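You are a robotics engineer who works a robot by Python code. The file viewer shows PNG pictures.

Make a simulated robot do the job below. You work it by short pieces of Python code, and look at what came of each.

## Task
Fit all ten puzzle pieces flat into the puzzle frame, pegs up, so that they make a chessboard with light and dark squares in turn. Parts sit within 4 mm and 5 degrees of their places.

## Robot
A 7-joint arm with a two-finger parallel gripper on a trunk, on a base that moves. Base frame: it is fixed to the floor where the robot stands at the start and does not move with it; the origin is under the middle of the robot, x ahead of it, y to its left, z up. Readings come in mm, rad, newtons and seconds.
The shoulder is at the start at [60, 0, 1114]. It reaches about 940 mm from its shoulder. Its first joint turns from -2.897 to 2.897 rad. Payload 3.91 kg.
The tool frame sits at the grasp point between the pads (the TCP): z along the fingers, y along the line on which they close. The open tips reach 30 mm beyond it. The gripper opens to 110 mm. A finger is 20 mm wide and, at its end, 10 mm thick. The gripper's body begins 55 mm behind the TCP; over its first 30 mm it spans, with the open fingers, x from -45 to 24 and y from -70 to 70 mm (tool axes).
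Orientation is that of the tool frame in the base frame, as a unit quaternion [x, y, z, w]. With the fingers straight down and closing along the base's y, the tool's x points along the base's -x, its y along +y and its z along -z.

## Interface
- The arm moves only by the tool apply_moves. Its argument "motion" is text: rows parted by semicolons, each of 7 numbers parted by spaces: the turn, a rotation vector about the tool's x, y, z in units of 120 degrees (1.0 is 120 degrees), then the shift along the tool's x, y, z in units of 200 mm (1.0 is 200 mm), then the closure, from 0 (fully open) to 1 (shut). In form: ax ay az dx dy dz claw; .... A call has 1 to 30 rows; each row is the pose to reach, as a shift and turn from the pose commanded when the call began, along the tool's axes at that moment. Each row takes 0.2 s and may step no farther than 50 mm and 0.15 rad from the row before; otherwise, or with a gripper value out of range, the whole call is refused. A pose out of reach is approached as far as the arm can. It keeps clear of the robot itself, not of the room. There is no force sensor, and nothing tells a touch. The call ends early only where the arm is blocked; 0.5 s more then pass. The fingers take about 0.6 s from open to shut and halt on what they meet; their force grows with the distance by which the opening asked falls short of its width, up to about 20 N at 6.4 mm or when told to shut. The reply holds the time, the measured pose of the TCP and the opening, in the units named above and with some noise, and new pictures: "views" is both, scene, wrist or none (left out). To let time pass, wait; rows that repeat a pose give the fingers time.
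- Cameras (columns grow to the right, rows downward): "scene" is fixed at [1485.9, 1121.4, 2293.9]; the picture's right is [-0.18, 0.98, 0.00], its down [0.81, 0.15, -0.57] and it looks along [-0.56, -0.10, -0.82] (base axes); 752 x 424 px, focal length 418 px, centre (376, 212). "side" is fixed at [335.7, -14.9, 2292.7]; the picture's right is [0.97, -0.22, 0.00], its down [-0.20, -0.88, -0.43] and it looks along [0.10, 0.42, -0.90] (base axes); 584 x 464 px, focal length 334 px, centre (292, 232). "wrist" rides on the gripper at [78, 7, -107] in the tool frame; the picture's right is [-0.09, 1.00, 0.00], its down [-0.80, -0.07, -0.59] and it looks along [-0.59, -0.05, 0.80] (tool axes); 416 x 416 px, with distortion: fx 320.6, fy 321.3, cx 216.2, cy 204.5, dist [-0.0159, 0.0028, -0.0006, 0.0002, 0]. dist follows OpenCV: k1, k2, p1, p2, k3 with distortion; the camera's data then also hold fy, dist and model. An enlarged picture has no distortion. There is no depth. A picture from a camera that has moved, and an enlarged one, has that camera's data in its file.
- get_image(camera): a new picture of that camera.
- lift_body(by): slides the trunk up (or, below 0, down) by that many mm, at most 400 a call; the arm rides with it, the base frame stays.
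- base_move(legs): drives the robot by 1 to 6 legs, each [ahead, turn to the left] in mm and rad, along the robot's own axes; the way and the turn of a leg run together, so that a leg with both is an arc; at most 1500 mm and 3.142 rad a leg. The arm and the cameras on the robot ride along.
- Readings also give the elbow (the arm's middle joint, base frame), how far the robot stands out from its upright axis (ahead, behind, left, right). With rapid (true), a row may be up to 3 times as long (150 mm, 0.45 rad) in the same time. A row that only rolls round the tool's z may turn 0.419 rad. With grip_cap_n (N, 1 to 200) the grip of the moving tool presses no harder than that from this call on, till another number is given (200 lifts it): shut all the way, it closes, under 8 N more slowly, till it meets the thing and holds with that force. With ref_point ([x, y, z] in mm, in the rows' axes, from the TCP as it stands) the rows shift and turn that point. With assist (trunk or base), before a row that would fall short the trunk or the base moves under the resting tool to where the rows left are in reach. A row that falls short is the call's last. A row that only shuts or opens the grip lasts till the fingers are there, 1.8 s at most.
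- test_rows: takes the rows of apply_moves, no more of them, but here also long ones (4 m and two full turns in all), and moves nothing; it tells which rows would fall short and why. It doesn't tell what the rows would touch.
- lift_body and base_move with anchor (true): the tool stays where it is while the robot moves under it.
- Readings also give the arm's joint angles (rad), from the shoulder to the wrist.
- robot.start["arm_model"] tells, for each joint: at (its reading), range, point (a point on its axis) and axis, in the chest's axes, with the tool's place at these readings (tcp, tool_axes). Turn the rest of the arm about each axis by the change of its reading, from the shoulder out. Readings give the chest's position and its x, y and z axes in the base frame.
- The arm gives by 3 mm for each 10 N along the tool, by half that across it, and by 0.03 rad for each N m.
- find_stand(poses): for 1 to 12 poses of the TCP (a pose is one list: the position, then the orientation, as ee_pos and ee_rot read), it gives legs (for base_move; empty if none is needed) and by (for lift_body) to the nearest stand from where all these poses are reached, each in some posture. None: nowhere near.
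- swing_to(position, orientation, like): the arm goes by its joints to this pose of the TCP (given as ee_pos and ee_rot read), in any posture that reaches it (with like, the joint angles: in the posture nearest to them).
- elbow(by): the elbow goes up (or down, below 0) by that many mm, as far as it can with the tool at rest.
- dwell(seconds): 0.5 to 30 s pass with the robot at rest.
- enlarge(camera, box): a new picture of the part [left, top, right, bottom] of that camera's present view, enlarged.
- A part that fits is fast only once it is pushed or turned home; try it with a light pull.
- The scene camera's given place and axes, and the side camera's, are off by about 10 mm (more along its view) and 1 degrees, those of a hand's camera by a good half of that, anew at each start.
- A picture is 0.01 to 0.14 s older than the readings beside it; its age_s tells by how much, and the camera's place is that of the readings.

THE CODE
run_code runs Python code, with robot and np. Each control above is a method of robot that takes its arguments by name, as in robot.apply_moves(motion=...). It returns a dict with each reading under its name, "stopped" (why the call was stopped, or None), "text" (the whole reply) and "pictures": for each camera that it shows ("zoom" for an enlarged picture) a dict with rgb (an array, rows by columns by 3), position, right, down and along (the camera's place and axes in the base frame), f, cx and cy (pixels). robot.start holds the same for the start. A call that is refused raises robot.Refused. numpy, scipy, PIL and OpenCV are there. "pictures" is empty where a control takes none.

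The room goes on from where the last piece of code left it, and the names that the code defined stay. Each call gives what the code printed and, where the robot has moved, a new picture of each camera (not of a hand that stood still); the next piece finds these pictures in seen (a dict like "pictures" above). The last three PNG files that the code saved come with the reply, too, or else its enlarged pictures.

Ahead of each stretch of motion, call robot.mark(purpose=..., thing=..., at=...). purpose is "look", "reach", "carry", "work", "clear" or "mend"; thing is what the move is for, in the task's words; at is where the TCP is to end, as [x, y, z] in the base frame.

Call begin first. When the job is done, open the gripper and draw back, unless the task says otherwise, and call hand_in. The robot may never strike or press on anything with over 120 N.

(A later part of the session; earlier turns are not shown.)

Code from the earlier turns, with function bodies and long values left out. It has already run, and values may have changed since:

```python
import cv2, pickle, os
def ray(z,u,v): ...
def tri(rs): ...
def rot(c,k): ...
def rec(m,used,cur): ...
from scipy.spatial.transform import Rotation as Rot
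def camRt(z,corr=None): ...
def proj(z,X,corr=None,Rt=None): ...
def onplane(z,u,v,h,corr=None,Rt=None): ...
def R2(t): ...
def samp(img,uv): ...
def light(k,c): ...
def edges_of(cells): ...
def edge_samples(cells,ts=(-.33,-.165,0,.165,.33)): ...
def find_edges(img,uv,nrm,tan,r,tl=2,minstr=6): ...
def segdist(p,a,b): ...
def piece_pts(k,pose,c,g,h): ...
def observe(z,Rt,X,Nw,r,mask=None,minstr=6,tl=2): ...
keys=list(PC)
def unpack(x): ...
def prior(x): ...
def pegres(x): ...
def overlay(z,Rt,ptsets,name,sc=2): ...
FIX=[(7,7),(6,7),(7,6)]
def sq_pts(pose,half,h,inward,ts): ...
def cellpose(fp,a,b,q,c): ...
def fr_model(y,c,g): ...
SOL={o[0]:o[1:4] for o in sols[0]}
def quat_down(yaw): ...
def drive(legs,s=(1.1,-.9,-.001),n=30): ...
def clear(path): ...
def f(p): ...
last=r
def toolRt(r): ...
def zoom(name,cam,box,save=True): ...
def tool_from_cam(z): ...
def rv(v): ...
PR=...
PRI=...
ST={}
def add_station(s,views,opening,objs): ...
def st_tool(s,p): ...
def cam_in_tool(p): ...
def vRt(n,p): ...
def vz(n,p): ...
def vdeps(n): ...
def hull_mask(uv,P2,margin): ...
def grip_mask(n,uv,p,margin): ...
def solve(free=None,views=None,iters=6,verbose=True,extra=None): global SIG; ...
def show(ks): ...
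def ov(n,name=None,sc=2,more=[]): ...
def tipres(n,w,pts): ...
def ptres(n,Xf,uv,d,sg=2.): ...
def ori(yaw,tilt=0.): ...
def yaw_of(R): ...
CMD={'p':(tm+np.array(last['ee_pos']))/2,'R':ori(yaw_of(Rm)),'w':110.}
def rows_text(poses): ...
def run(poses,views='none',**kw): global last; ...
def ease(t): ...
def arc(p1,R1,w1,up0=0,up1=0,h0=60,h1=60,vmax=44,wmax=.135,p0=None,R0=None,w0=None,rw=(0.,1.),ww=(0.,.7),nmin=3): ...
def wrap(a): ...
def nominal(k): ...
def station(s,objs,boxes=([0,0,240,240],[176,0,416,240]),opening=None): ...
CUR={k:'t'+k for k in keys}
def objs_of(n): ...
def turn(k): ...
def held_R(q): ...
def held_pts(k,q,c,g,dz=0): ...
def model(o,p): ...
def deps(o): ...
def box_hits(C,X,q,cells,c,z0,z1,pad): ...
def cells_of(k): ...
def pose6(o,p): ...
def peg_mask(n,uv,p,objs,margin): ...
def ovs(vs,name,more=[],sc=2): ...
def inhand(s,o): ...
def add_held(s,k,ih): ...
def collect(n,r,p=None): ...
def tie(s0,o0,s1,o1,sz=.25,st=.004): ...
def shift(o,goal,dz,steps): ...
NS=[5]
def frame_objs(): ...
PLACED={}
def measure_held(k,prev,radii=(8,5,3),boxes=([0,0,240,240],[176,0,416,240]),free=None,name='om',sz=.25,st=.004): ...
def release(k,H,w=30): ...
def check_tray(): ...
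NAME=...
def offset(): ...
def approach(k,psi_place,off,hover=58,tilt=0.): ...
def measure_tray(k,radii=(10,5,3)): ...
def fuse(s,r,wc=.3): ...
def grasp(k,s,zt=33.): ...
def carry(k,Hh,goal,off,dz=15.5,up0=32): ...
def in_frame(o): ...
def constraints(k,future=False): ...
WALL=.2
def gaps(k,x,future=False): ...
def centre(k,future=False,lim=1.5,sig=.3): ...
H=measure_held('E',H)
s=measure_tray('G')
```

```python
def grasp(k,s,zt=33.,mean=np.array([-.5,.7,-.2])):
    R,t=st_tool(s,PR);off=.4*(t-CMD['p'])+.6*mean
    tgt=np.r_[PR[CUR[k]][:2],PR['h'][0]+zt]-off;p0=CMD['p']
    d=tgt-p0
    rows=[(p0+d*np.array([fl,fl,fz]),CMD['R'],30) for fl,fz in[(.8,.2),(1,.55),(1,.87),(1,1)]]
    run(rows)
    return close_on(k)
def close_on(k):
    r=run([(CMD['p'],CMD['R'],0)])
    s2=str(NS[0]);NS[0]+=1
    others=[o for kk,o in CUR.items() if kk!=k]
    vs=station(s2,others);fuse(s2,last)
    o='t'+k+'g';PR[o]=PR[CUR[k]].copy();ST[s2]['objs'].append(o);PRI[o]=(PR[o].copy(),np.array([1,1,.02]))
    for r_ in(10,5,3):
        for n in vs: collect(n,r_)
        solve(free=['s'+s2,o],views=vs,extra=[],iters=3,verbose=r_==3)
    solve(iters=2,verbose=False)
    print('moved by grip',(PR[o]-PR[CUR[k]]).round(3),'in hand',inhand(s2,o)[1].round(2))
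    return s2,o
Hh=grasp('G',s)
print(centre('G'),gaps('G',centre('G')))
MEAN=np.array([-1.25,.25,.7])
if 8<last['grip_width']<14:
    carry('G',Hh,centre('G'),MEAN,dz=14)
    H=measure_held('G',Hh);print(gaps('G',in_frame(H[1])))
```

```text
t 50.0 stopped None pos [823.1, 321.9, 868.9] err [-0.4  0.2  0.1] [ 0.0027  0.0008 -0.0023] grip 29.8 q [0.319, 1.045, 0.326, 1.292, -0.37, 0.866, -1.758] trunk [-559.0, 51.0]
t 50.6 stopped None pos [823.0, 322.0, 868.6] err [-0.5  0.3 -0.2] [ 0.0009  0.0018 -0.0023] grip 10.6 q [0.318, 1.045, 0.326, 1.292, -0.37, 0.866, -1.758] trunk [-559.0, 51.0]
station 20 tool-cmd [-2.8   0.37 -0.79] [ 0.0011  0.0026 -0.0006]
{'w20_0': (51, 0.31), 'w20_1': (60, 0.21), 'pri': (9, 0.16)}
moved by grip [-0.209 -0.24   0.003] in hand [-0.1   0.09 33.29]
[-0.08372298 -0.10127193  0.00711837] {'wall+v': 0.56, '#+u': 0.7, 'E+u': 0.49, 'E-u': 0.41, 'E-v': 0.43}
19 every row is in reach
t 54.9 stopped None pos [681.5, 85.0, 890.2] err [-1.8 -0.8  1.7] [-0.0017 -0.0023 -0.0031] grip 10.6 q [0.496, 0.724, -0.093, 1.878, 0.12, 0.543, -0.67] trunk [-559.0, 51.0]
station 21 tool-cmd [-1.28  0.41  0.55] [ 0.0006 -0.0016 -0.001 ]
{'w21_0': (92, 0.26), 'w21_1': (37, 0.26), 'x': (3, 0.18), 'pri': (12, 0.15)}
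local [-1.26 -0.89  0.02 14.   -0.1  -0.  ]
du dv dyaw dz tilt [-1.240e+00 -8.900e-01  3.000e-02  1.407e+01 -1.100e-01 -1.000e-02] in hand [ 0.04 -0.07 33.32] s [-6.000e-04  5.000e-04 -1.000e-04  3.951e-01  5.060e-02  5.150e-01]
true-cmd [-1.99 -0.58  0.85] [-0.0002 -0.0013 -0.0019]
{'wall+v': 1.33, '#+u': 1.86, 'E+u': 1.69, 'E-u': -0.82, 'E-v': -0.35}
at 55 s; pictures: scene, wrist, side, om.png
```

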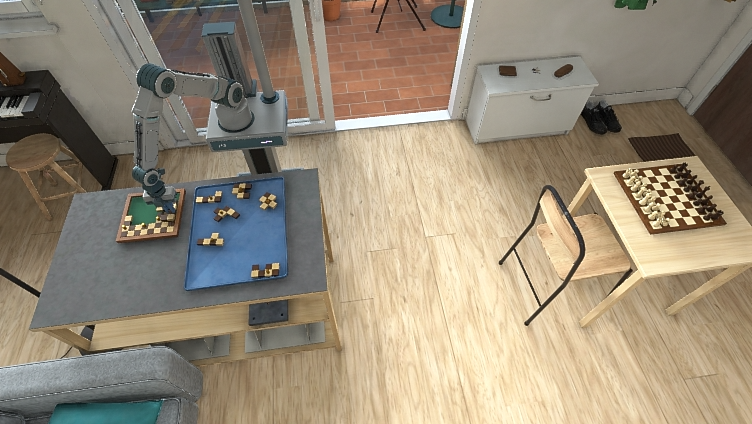

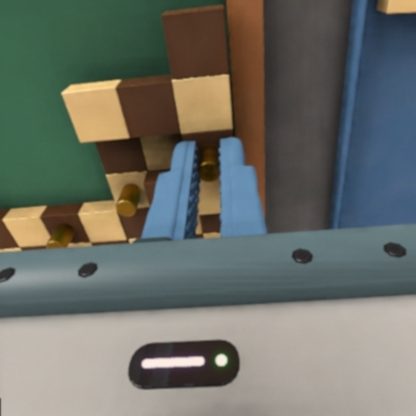

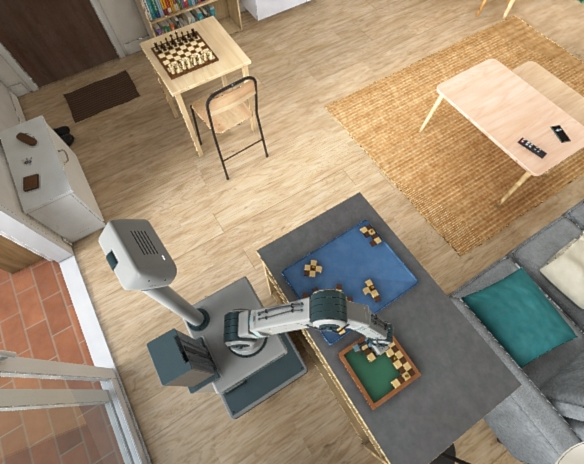

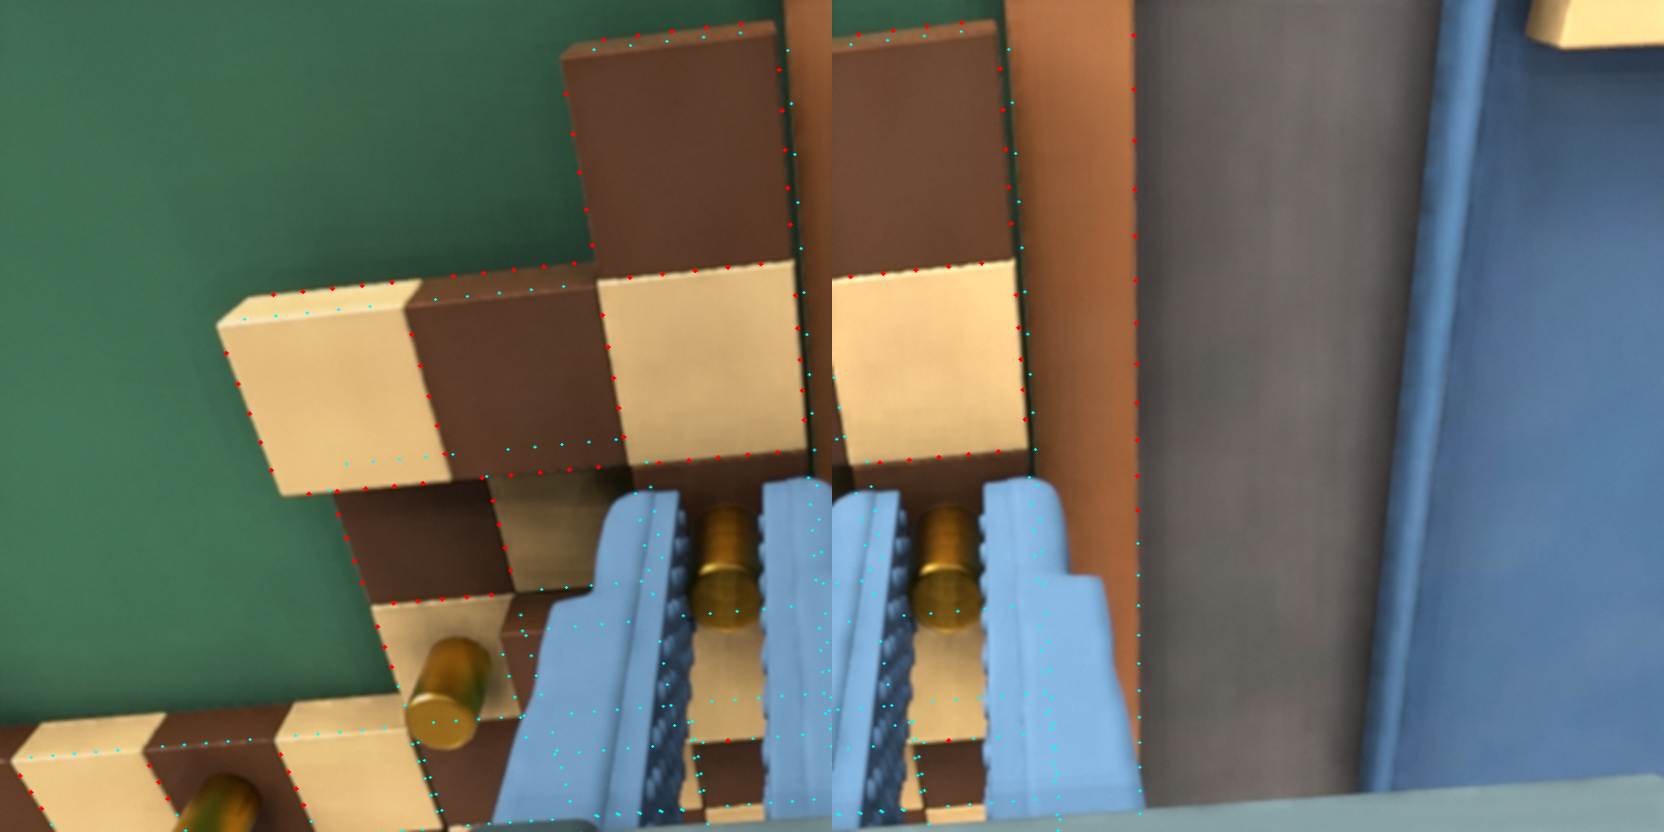

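```python
def relax(H,w):
    R,t=st_tool(H[0],PR);e=(t-CMD['p'])-MEAN;ey=(Rot.from_matrix(R)*CMD['R'].inv()).as_rotvec()[2]-.001
    return np.r_[e[:2]@R2(PR['fr'][2])*w,np.degrees(ey)*w]
goal=centre('G')+relax(H,.5);print(goal)
r=run(shift(H[1],goal,0,[(.8,13.2),(1,12.4),(1,12.2)]))
H=measure_held('G',H);print(gaps('G',in_frame(H[1])))
```

```text
[-0.4991646  -0.38591472 -0.07826996]
t 55.6 stopped None pos [681.5, 86.9, 887.2] err [-2.3  0.4  0.6] [-0.0017 -0.0023 -0.0013] grip 10.6 q [0.492, 0.73, -0.093, 1.874, 0.12, 0.541, -0.668] trunk [-559.0, 51.0]
station 22 tool-cmd [-1.46  0.76  1.45] [ 0.0003 -0.0035  0.0019]
{'w22_0': (91, 0.23), 'w22_1': (37, 0.29), 'x': (3, 0.19), 'pri': (12, 0.12)}
local [ 0.17  0.15  0.06 12.59 -0.16 -0.13]
du dv dyaw dz tilt [ 0.16  0.16  0.06 12.57 -0.17 -0.14] in hand [ 2.000e-02 -1.200e-01  3.341e+01] s [ 4.000e-04 -1.000e-04 -1.000e-04 -3.235e-01 -3.175e-01 -4.226e-01]
true-cmd [-1.67  0.22  1.24] [-0.001  -0.0031  0.0004]
{'wall+v': 0.26, '#+u': 0.45, 'E+u': 0.22, 'E-u': 0.61, 'E-v': 0.65}
at 56 s; pictures: scene, wrist, side, om.png
```

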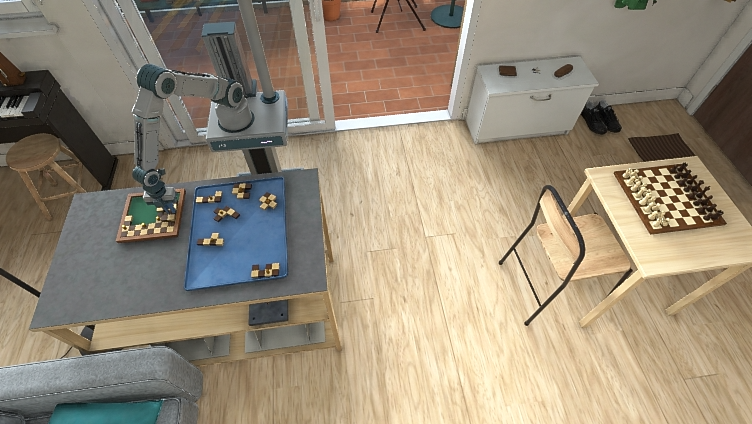

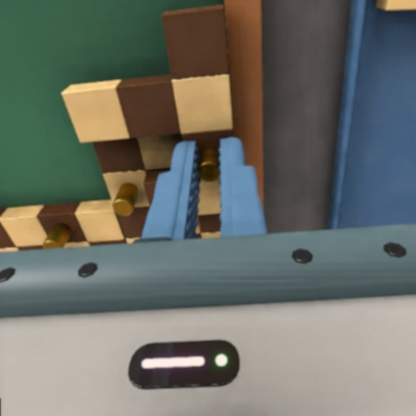

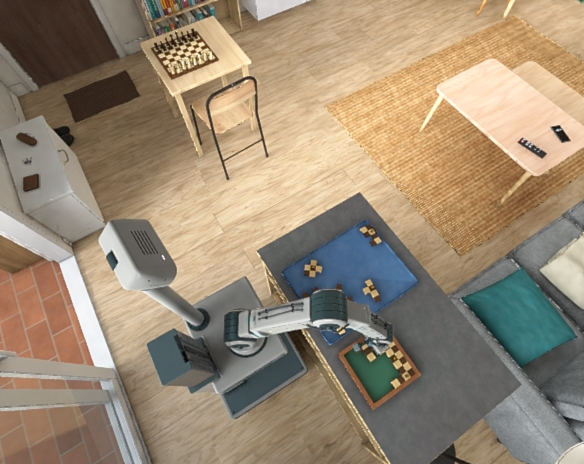

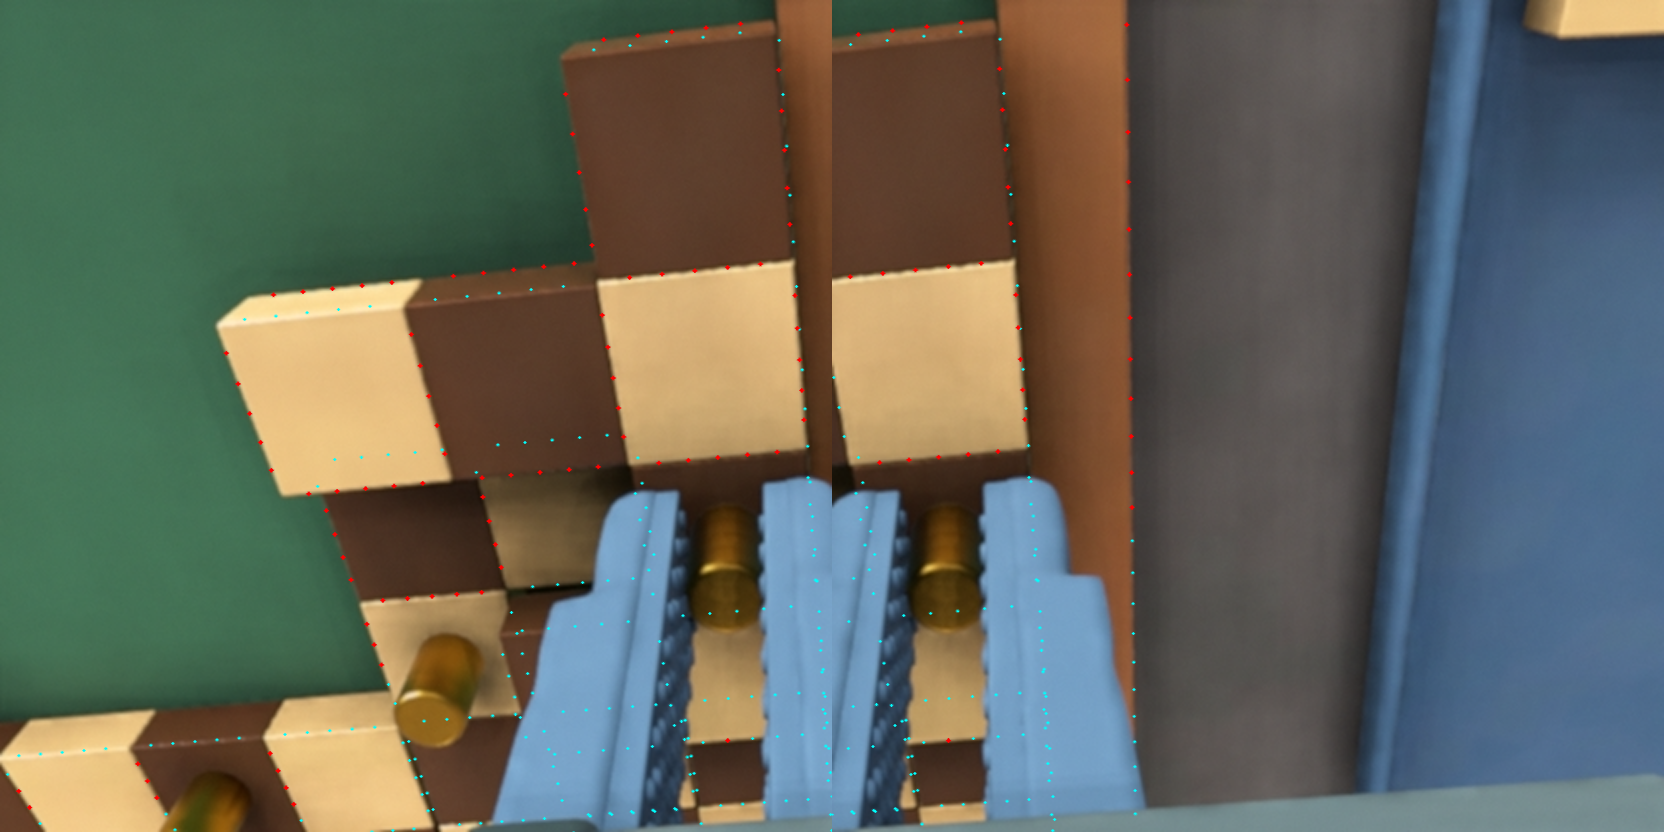

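```python
r=run(shift(H[1],(-.15,-.08,0.02),0,[(1,11.3),(1,8.0)]))
H=measure_held('G',H);print(gaps('G',in_frame(H[1])))
```

```text
t 56.3 stopped None pos [681.8, 86.5, 882.2] err [-1.8  0.3  0.2] [-0.0017 -0.0023 -0.0006] grip 10.6 q [0.494, 0.74, -0.091, 1.874, 0.122, 0.531, -0.67] trunk [-559.0, 51.0]
station 23 tool-cmd [-2.04  0.73 -0.18] [-0.0002 -0.0023  0.0013]
{'w23_0': (88, 0.21), 'w23_1': (37, 0.22), 'x': (3, 0.04), 'pri': (12, 0.21)}
local [ 0.2  -0.11  0.03  7.77 -0.21 -0.12]
du dv dyaw dz tilt [ 0.2  -0.11  0.02  7.73 -0.22 -0.13] in hand [-0.   -0.1  33.45] s [ 7.000e-04 -3.000e-04  1.000e-04 -4.585e-01 -2.370e-01 -8.527e-01]
true-cmd [-1.36  0.3   0.9 ] [-0.0015 -0.0028  0.0003]
{'wall+v': 0.56, '#+u': 0.42, 'E+u': 0.18, 'E-u': 0.68, 'E-v': 0.36}
at 56 s; pictures: scene, wrist, side, om.png
```

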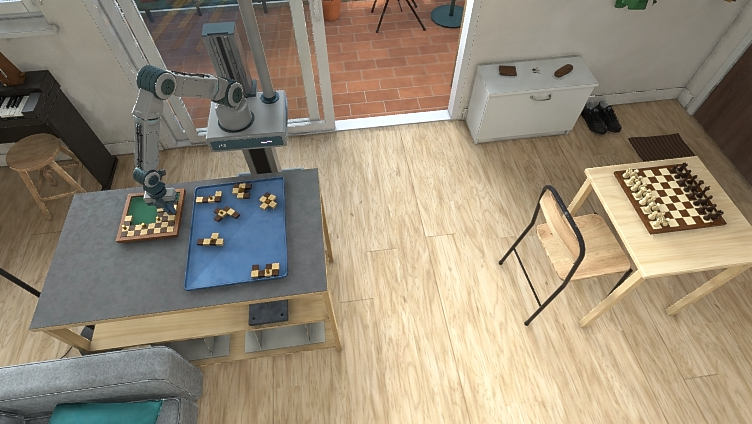

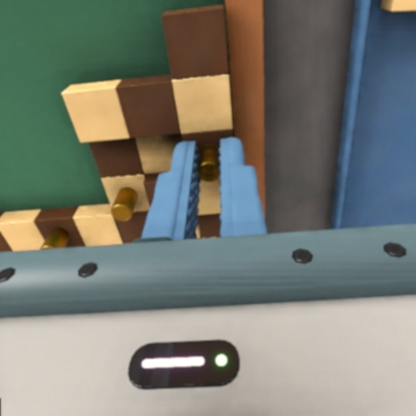

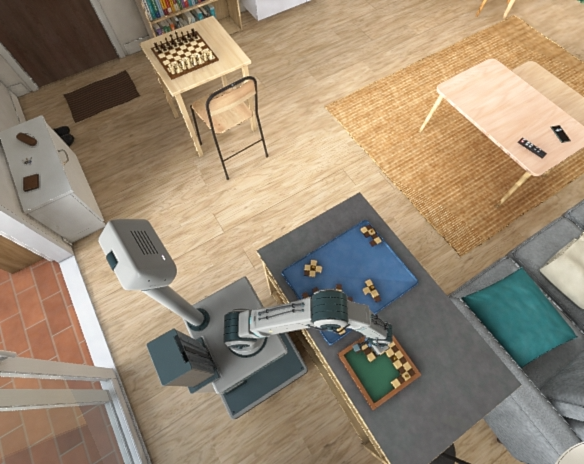

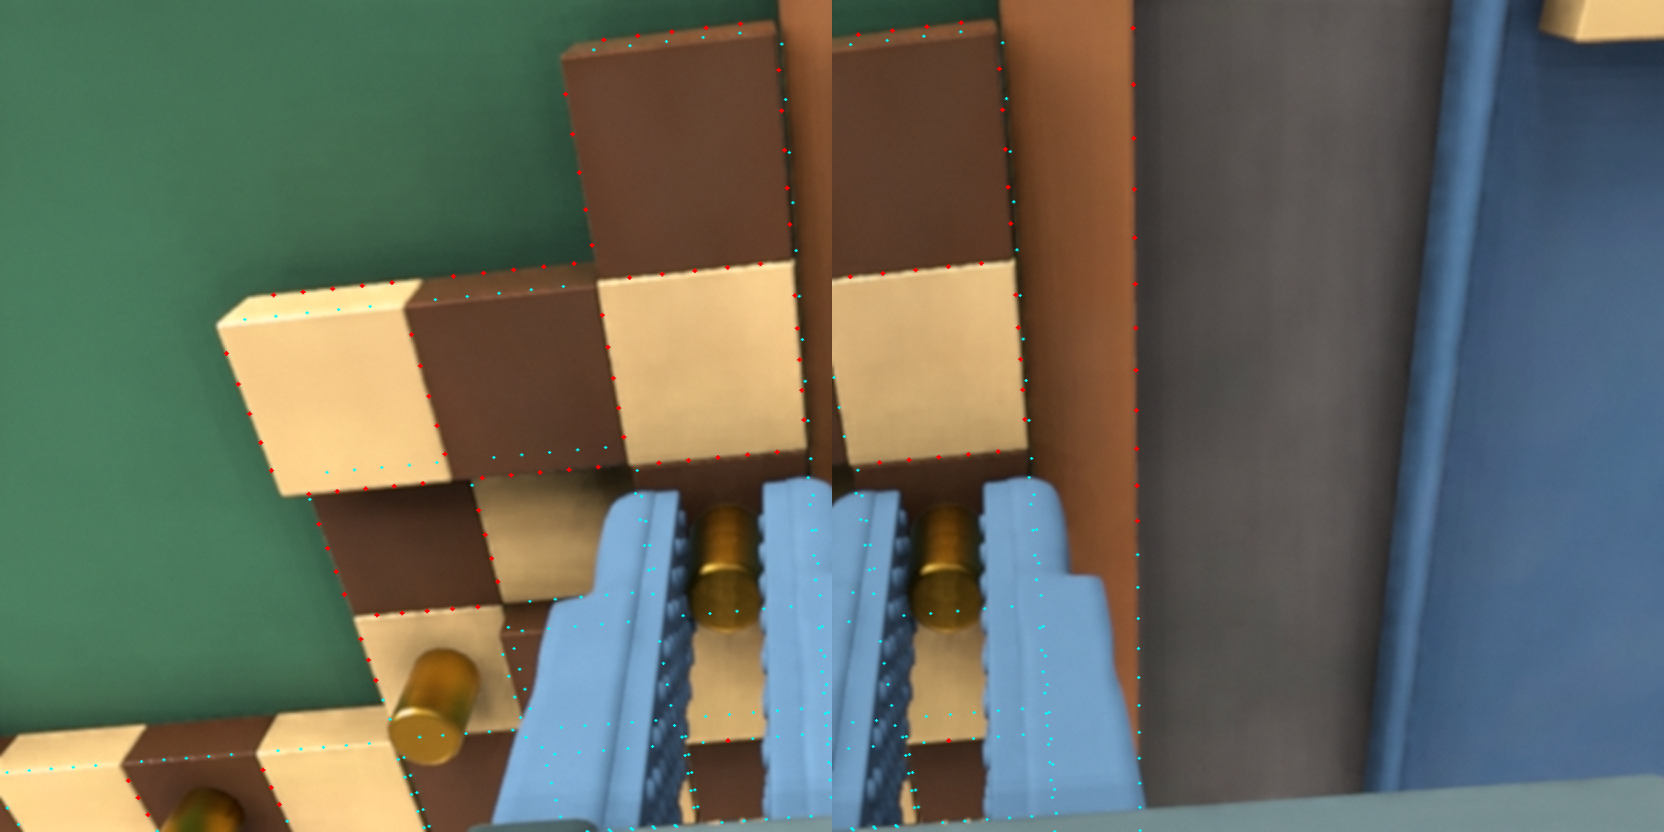

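```python
r=run(shift(H[1],(.25,.25,0.),0,[(.7,5),(1,2),(1,.4),(1,-.2)]))
H=measure_held('G',H);print(gaps('G',in_frame(H[1])))
if in_frame(H[1])[3]<.9:
    robot.mark(purpose="clear",thing=NAME['G'],at=[*map(float,CMD['p']+[0,0,25])])
    s=release('G',H)
```

```text
t 57.3 stopped None pos [682.0, 86.7, 875.2] err [-1.5  0.1  1.1] [-0.0017 -0.0023 -0.0002] grip 10.6 q [0.496, 0.756, -0.087, 1.873, 0.124, 0.517, -0.67] trunk [-559.0, 51.0]
station 24 tool-cmd [-0.28  1.07  0.59] [ 0.0003 -0.0015  0.0022]
{'w24_0': (87, 0.26), 'w24_1': (36, 0.33), 'x': (3, 0.08), 'pri': (12, 0.06)}
local [ 0.19  0.51 -0.18 -0.13 -0.25 -0.09]
du dv dyaw dz tilt [ 0.21  0.51 -0.19 -0.15 -0.3  -0.1 ] in hand [-0.04 -0.11 33.44] s [-1.000e-04  1.000e-04  1.000e-04  2.695e-01  2.183e-01 -1.340e-02]
true-cmd [-1.46  0.48  0.95] [-0.0006 -0.0017  0.001 ]
{'wall+v': -0.26, '#+u': 0.36, 'E+u': 0.43, 'E-u': 0.6, 'E-v': 1.01}
t 57.9 stopped None pos [681.5, 87.5, 874.1] err [-2.   0.9 -0. ] [-0.0017 -0.0023 -0.0002] grip 29.6 q [0.496, 0.759, -0.087, 1.871, 0.124, 0.515, -0.67] trunk [-559.0, 51.0]
station 25 tool-cmd [-0.89  0.42 -1.31] [ 0.0008 -0.0026  0.0036]
{'w25_0': (65, 0.19), 'w25_1': (41, 0.22), 'pri': (6, 0.11)}
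solve s 2.7
I [ 0.55 -0.6   0.03  0.  ]
H [ 0.36 -0.77  0.17  0.  ]
E [-0.05 -0.07 -0.2   0.  ]
G [-0.01  0.52 -0.    0.  ]
true-cmd [-1.55  0.44 -0.32] [-0.0006 -0.0024  0.0017]
at 58 s; pictures: scene, wrist, side, om.png
```

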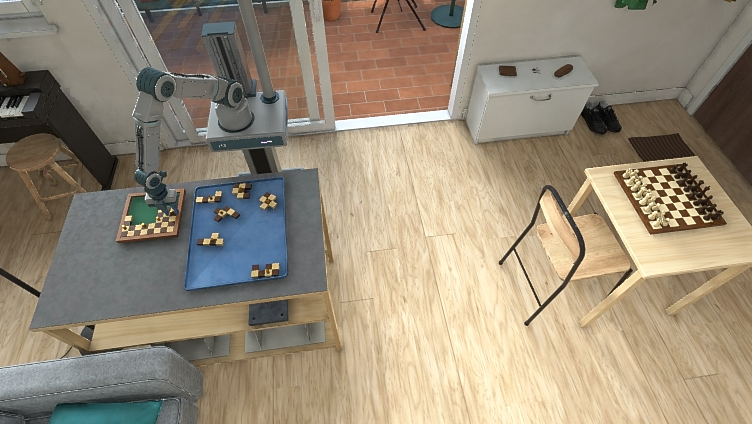

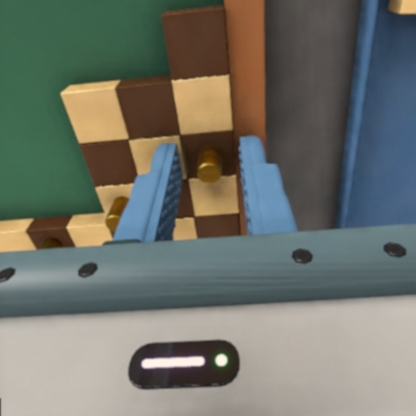

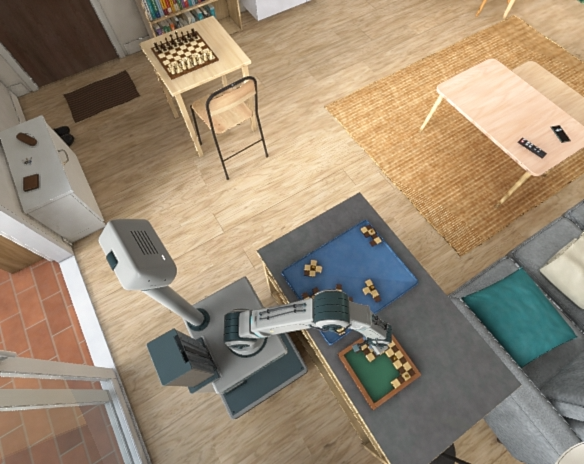

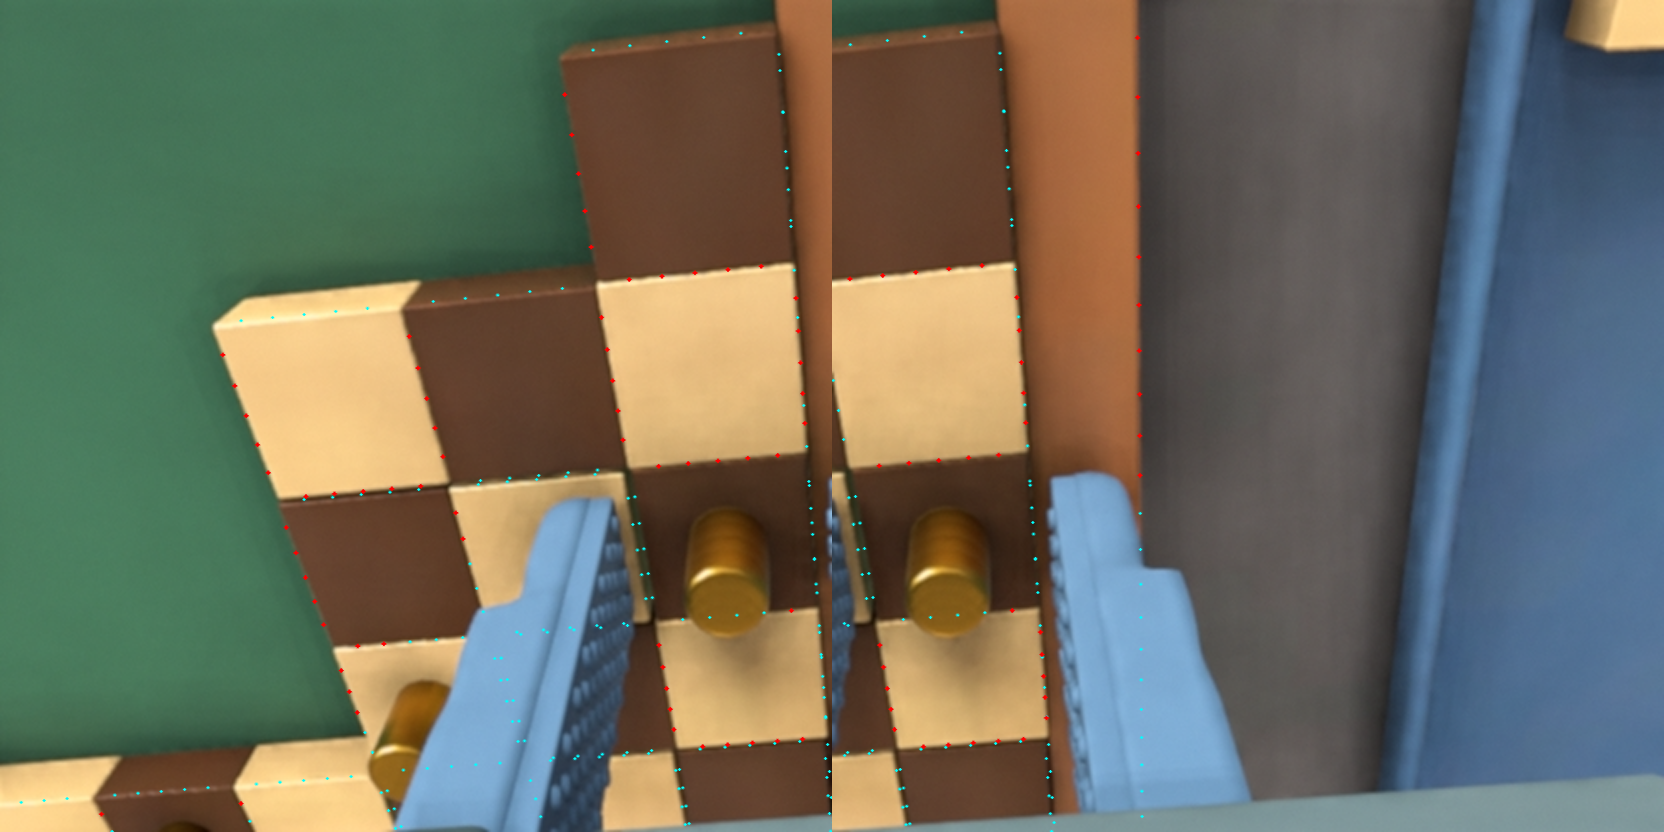

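```python
WALL=.28
check_tray()
approach('C',0,np.array([-.5,.7,-.2]))
s=measure_tray('C')
```

```text
{'A': (43, [-0.11, 0.02, -0.0], 0.13), 'B': (58, [-0.03, -0.0, -0.0], 0.07), 'C': (52, [0.06, 0.02, -0.0], 0.1), 'D': (53, [0.15, 0.14, 0.0], 0.26), 'F': (50, [-0.06, 0.01, 0.0], 0.17), 'J': (64, [0.04, 0.02, 0.0], 0.3)}
14 69.43651586123114 every row is in reach
t 61.2 stopped None pos [542.1, 456.5, 894.1] err [-1.1  1.2  0.5] [-0.0006  0.0044 -0.0009] grip 29.6 q [-0.239, 0.604, 0.096, 2.138, -0.133, 0.407, -0.464] trunk [-559.0, 51.0]
station 26 tool-cmd [-0.43  2.74 -0.64] [-0.0004  0.0029  0.0012]
{'w26_0': (46, 0.2), 'w26_1': (54, 0.19), 'pri': (6, 0.06)}
s [ 0.000e+00 -2.000e-04 -0.000e+00 -3.438e-01 -1.010e-02 -2.560e-02] true-cmd [-0.78  1.94  0.17] [-0.0004  0.0036  0.0001] peg in tool [ 1.04 -0.88 58.4 ]
at 61 s; pictures: scene, wrist, side, om.png
```

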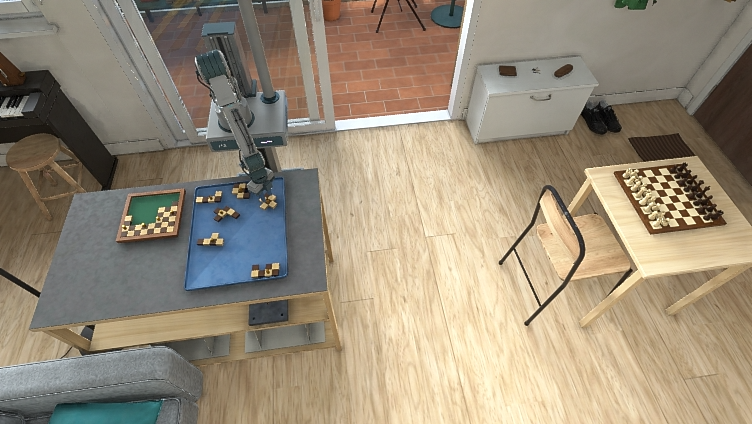

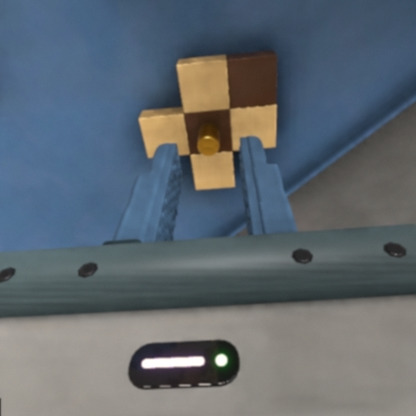

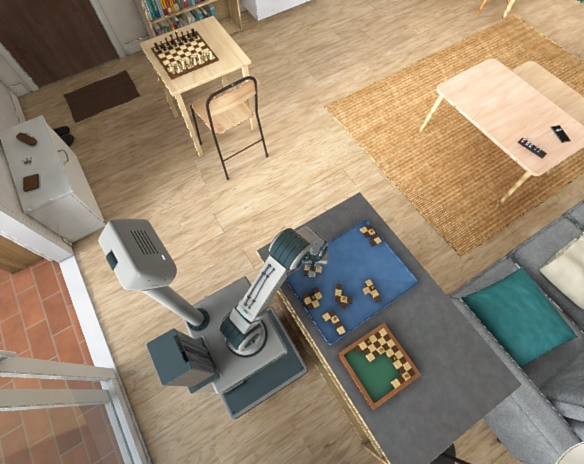

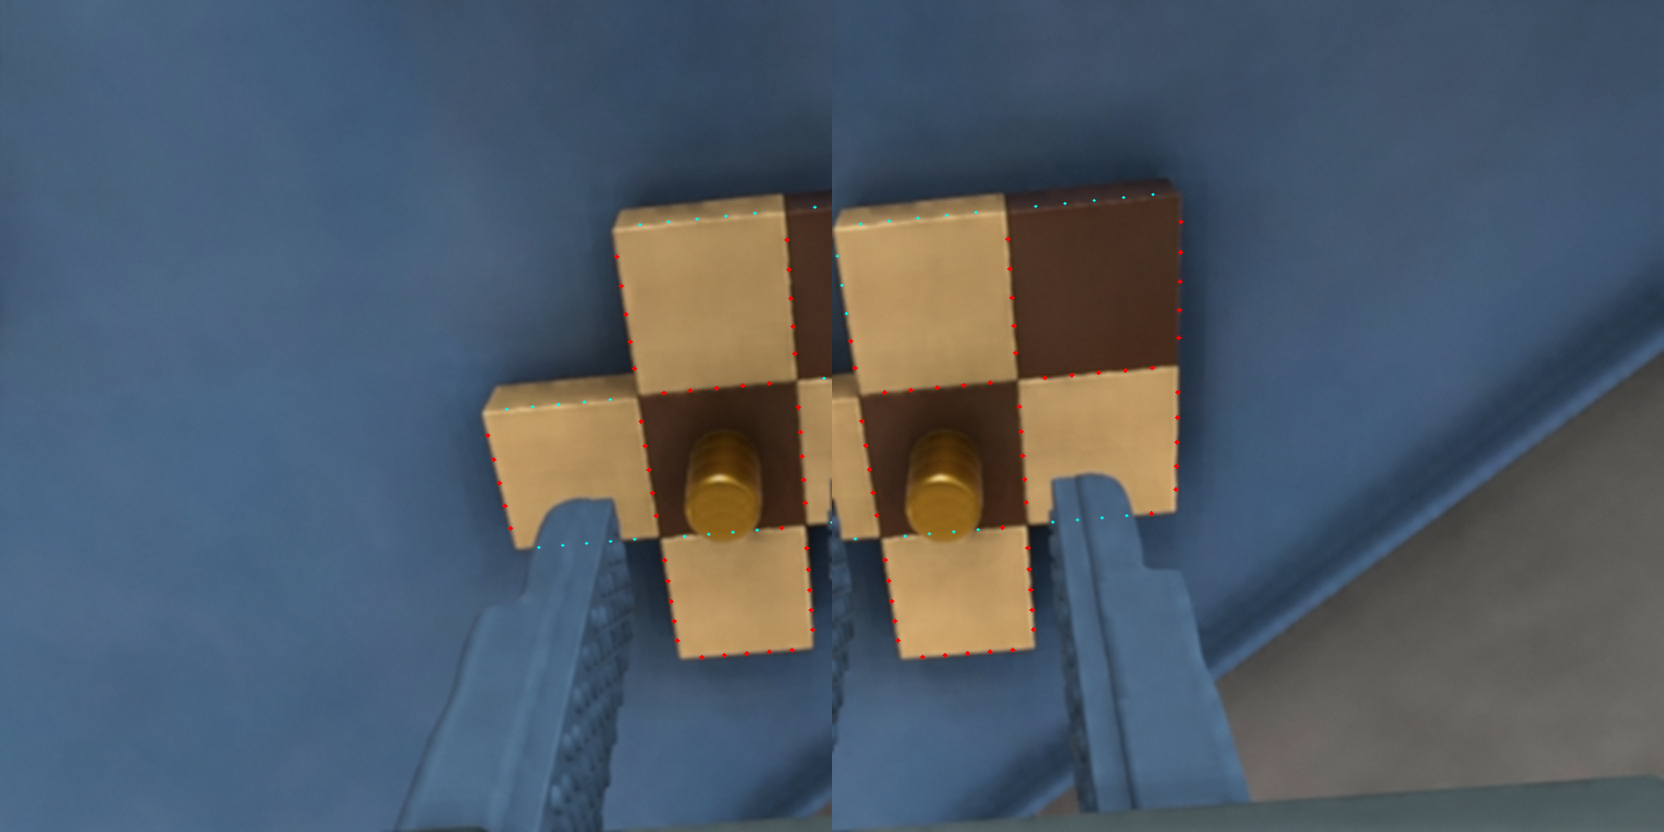

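```python
Hh=grasp('C',s)
print(centre('C'),gaps('C',centre('C')))
MEAN=np.array([-1.35,.3,.8])
if 8<last['grip_width']<14:
    carry('C',Hh,np.array([0,-.9,0]),MEAN,dz=13.5)
    H=measure_held('C',Hh);print(gaps('C',in_frame(H[1])))
```

```text
t 62.4 stopped None pos [542.2, 455.3, 869.8] err [-1.1  0.5  1.4] [ 0.0021  0.0039 -0.0009] grip 29.6 q [-0.248, 0.665, 0.082, 2.14, -0.143, 0.344, -0.457] trunk [-559.0, 51.0]
t 63.0 stopped None pos [542.2, 455.6, 869.8] err [-1.1  0.8  1.4] [-0.0006  0.0044 -0.0009] grip 10.9 q [-0.248, 0.665, 0.082, 2.138, -0.143, 0.346, -0.457] trunk [-559.0, 51.0]
station 27 tool-cmd [-2.22  0.85  0.41] [-0.0007  0.0035  0.0004]
{'w27_0': (21, 0.46), 'w27_1': (28, 0.32), 'pri': (9, 0.29)}
moved by grip [-0.356  0.847  0.003] in hand [-1.51  0.   33.13]
[-0.01042789 -0.53589203 -0.00222427] {'wall-u': 0.53, 'wall+v': 1.07, 'G+u': 0.53, 'G+v': 1.57}
16 every row is in reach
t 66.6 stopped None pos [616.7, 35.9, 886.8] err [ 0.3  0.1 -0.8] [0.0036 0.0026 0.0054] grip 10.9 q [0.649, 0.66, -0.079, 2.037, 0.11, 0.452, -0.82] trunk [-559.0, 51.0]
station 28 tool-cmd [ 0.1   0.42 -1.08] [0.0028 0.0019 0.0064]
{'w28_0': (45, 0.21), 'w28_1': (58, 0.21), 'x': (3, 0.33), 'pri': (12, 0.16)}
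local [ 0.13 -1.51  0.29 11.84  0.11 -0.02]
du dv dyaw dz tilt [ 0.09 -1.52  0.31 12.    0.12 -0.03] in hand [-1.21 -0.1  32.68] s [-2.0000e-04  5.0000e-04  6.0000e-04  1.0047e+00  6.2400e-02  2.3530e-01]
true-cmd [-0.72 -0.05 -1.12] [0.0032 0.0027 0.0053]
{'wall-u': 0.42, 'wall+v': 1.99, 'G+u': 0.25, 'G+v': 2.34}
at 67 s; pictures: scene, wrist, side, om.png
```

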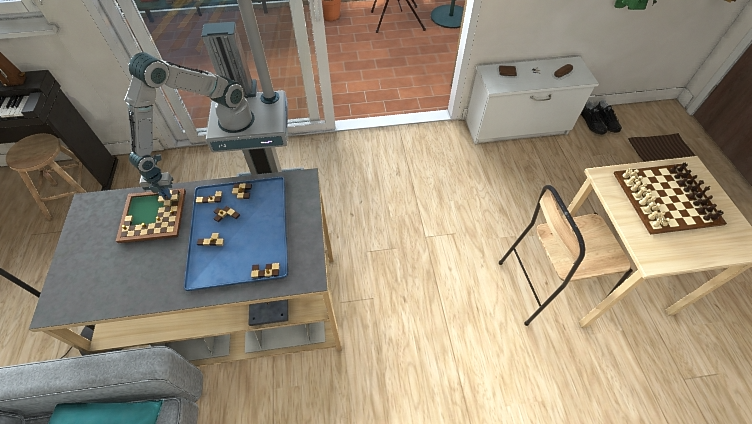

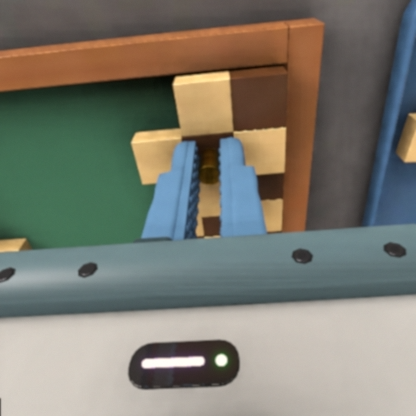

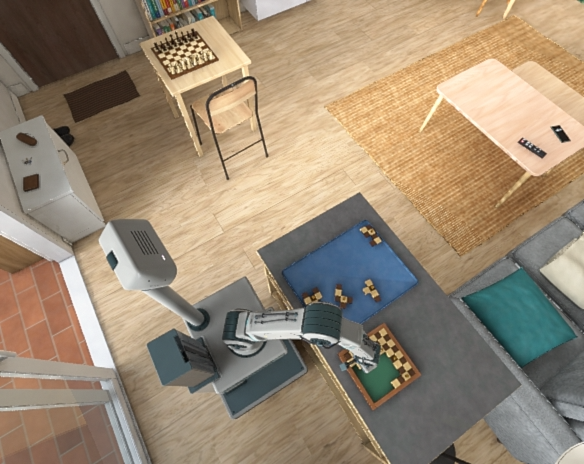

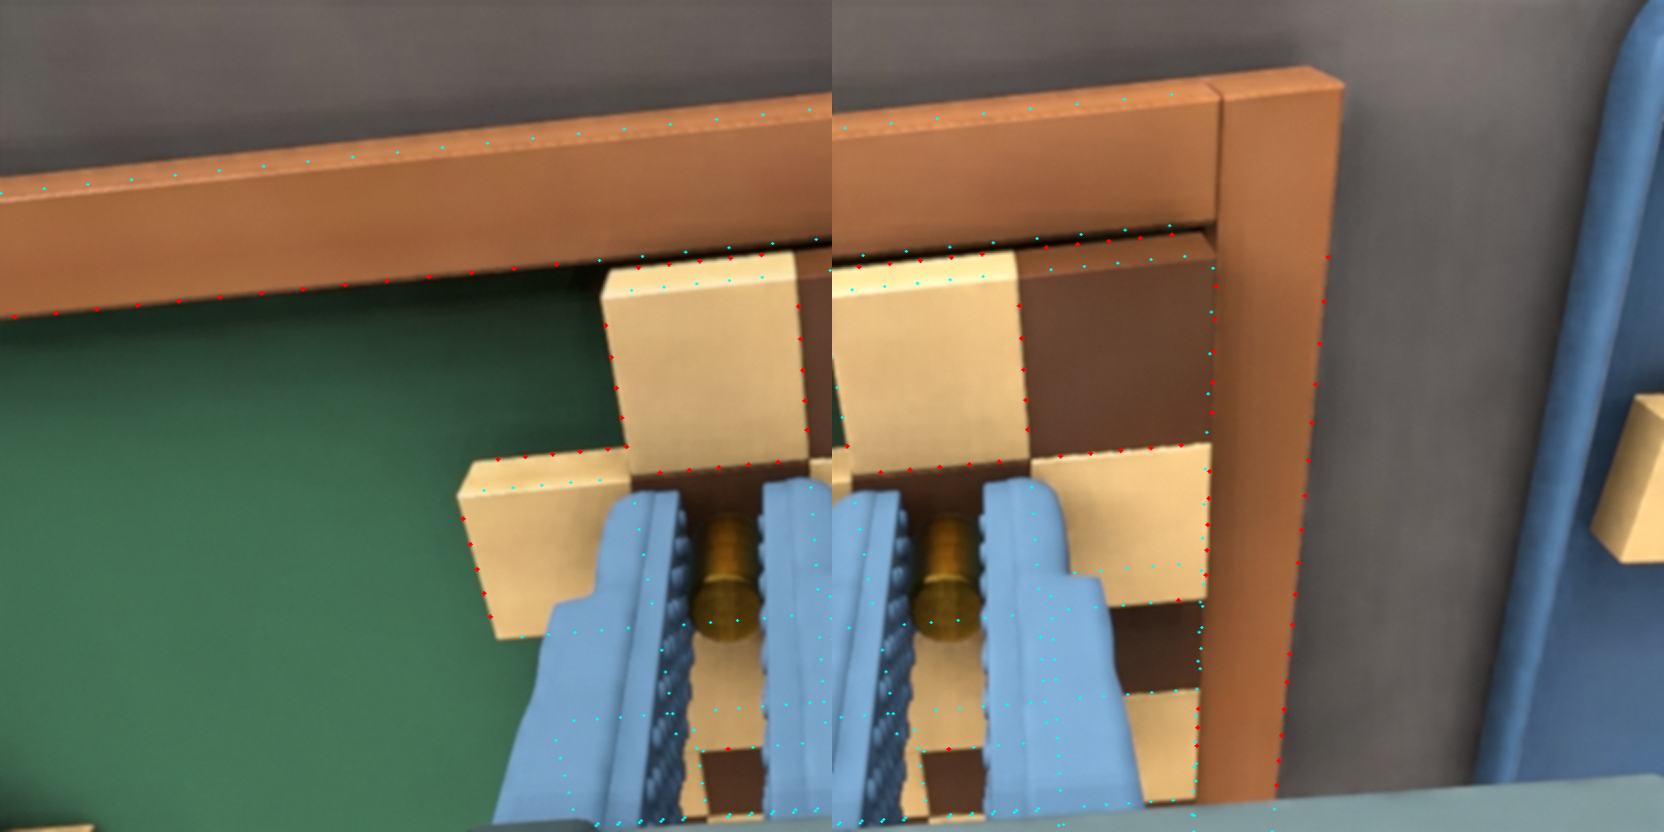

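```python
r=run(shift(H[1],(.08,-1.2,0.12),0,[(1,11.0),(1,7.2)]))
H=measure_held('C',H);print(gaps('C',in_frame(H[1])))
```

```text
t 67.2 stopped None pos [615.1, 36.4, 884.0] err [-1.2  0.3  1.2] [0.0036 0.0026 0.0005] grip 10.9 q [0.648, 0.668, -0.079, 2.037, 0.115, 0.443, -0.813] trunk [-559.0, 51.0]
station 29 tool-cmd [-0.83  0.14  0.22] [0.0013 0.0028 0.0003]
{'w29_0': (45, 0.18), 'w29_1': (58, 0.12), 'x': (3, 0.3), 'pri': (12, 0.07)}
local [ 0.3  -0.86 -0.14  9.44  0.14 -0.04]
du dv dyaw dz tilt [ 0.29 -0.85 -0.13  9.46  0.18 -0.06] in hand [-1.18 -0.11 32.57] s [ 1.000e-04 -1.000e-04 -1.000e-04 -4.128e-01 -4.580e-02 -9.050e-02]
true-cmd [-0.65  0.38  1.02] [0.0024 0.0026 0.0005]
{'wall-u': 0.8, 'wall+v': 1.3, 'G+u': 0.07, 'G+v': 1.92}
at 67 s; pictures: scene, wrist, side, om.png
```

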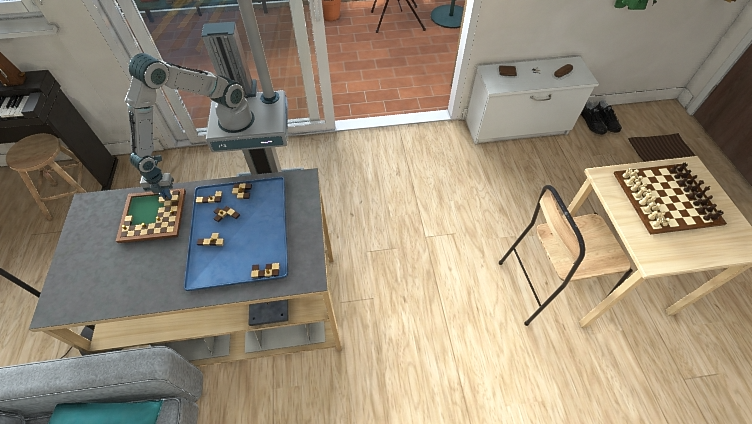

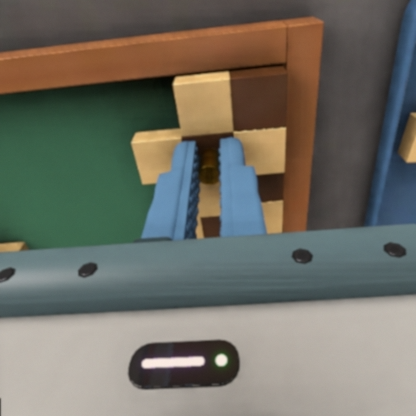

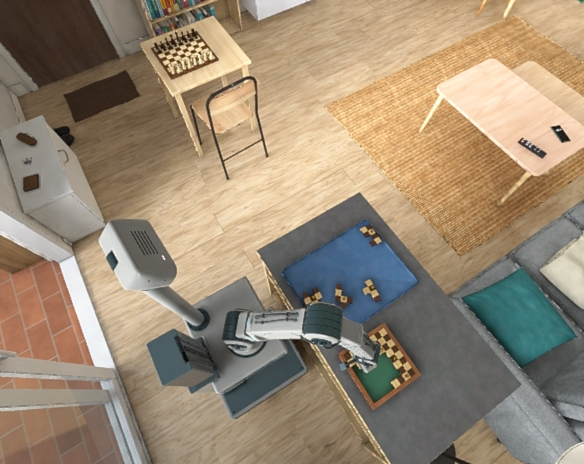

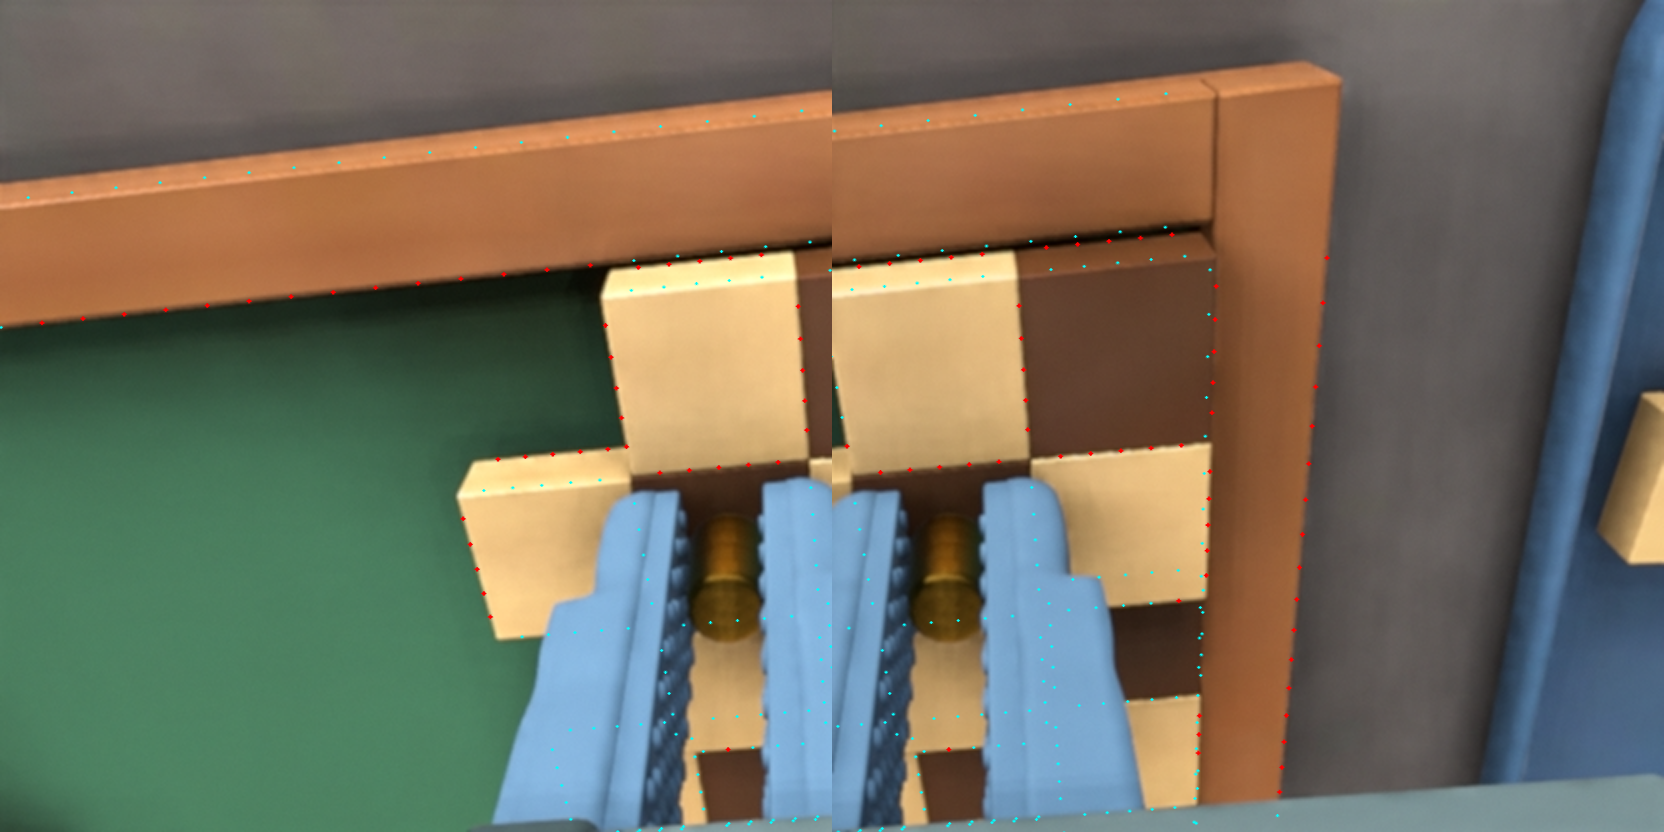

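```python
def seat(k,H,goal,steps=[(.2,6),(.7,3),(1,.8),(1,-.1)]):
    run(shift(H[1],goal,0,steps))
    H=measure_held(k,H);m=in_frame(H[1]);print(gaps(k,m))
    if m[3]<.9 and np.abs(m[4:]).max()<1:
        robot.mark(purpose="clear",thing=NAME[k],at=[*map(float,CMD['p']+[0,0,25])])
        release(k,H)
    return H
H=seat('C',H,(0.,.25,0.))
```

```text
t 68.4 stopped None pos [614.4, 38.1, 874.3] err [-1.2  1.   1.1] [ 0.0036  0.0026 -0.0018] grip 10.9 q [0.648, 0.688, -0.073, 2.04, 0.117, 0.422, -0.813] trunk [-559.0, 51.0]
station 30 tool-cmd [-0.64  1.61  1.3 ] [ 0.003   0.003  -0.0014]
{'w30_0': (39, 0.22), 'w30_1': (43, 0.19), 'x': (3, 0.15), 'pri': (12, 0.12)}
local [-0.45  0.63 -0.13 -0.14  0.25 -0.08]
du dv dyaw dz tilt [-0.47  0.63 -0.12 -0.09  0.29 -0.1 ] in hand [-1.14 -0.1  32.45] s [ 3.000e-04  2.000e-04  2.000e-04  2.739e-01 -5.430e-01  2.334e-01]
true-cmd [-1.15  0.62  0.92] [ 0.003   0.0029 -0.0018]
{'wall-u': 0.04, 'wall+v': -0.17, 'G+u': 0.81, 'G+v': 0.44}
t 69.0 stopped None pos [614.4, 38.4, 874.1] err [-1.2  1.3  0.9] [0.0017 0.0023 0.0021] grip 29.8 q [0.646, 0.688, -0.075, 2.04, 0.115, 0.421, -0.813] trunk [-559.0, 51.0]
station 31 tool-cmd [-0.63  1.85  1.2 ] [ 0.0018  0.0028 -0.0005]
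{'w31_0': (49, 0.2), 'w31_1': (55, 0.21), 'pri': (6, 0.3)}
solve s 2.2
I [ 0.53 -0.61  0.02 -0.  ]
H [ 0.33 -0.78  0.17 -0.  ]
E [-0.11 -0.07 -0.2  -0.  ]
G [-0.09  0.53 -0.01 -0.  ]
C [-0.4   0.69  0.07 -0.  ]
true-cmd [-1.15  1.02  0.88] [0.0014 0.0028 0.0004]
at 69 s; pictures: scene, wrist, side, om.png
```

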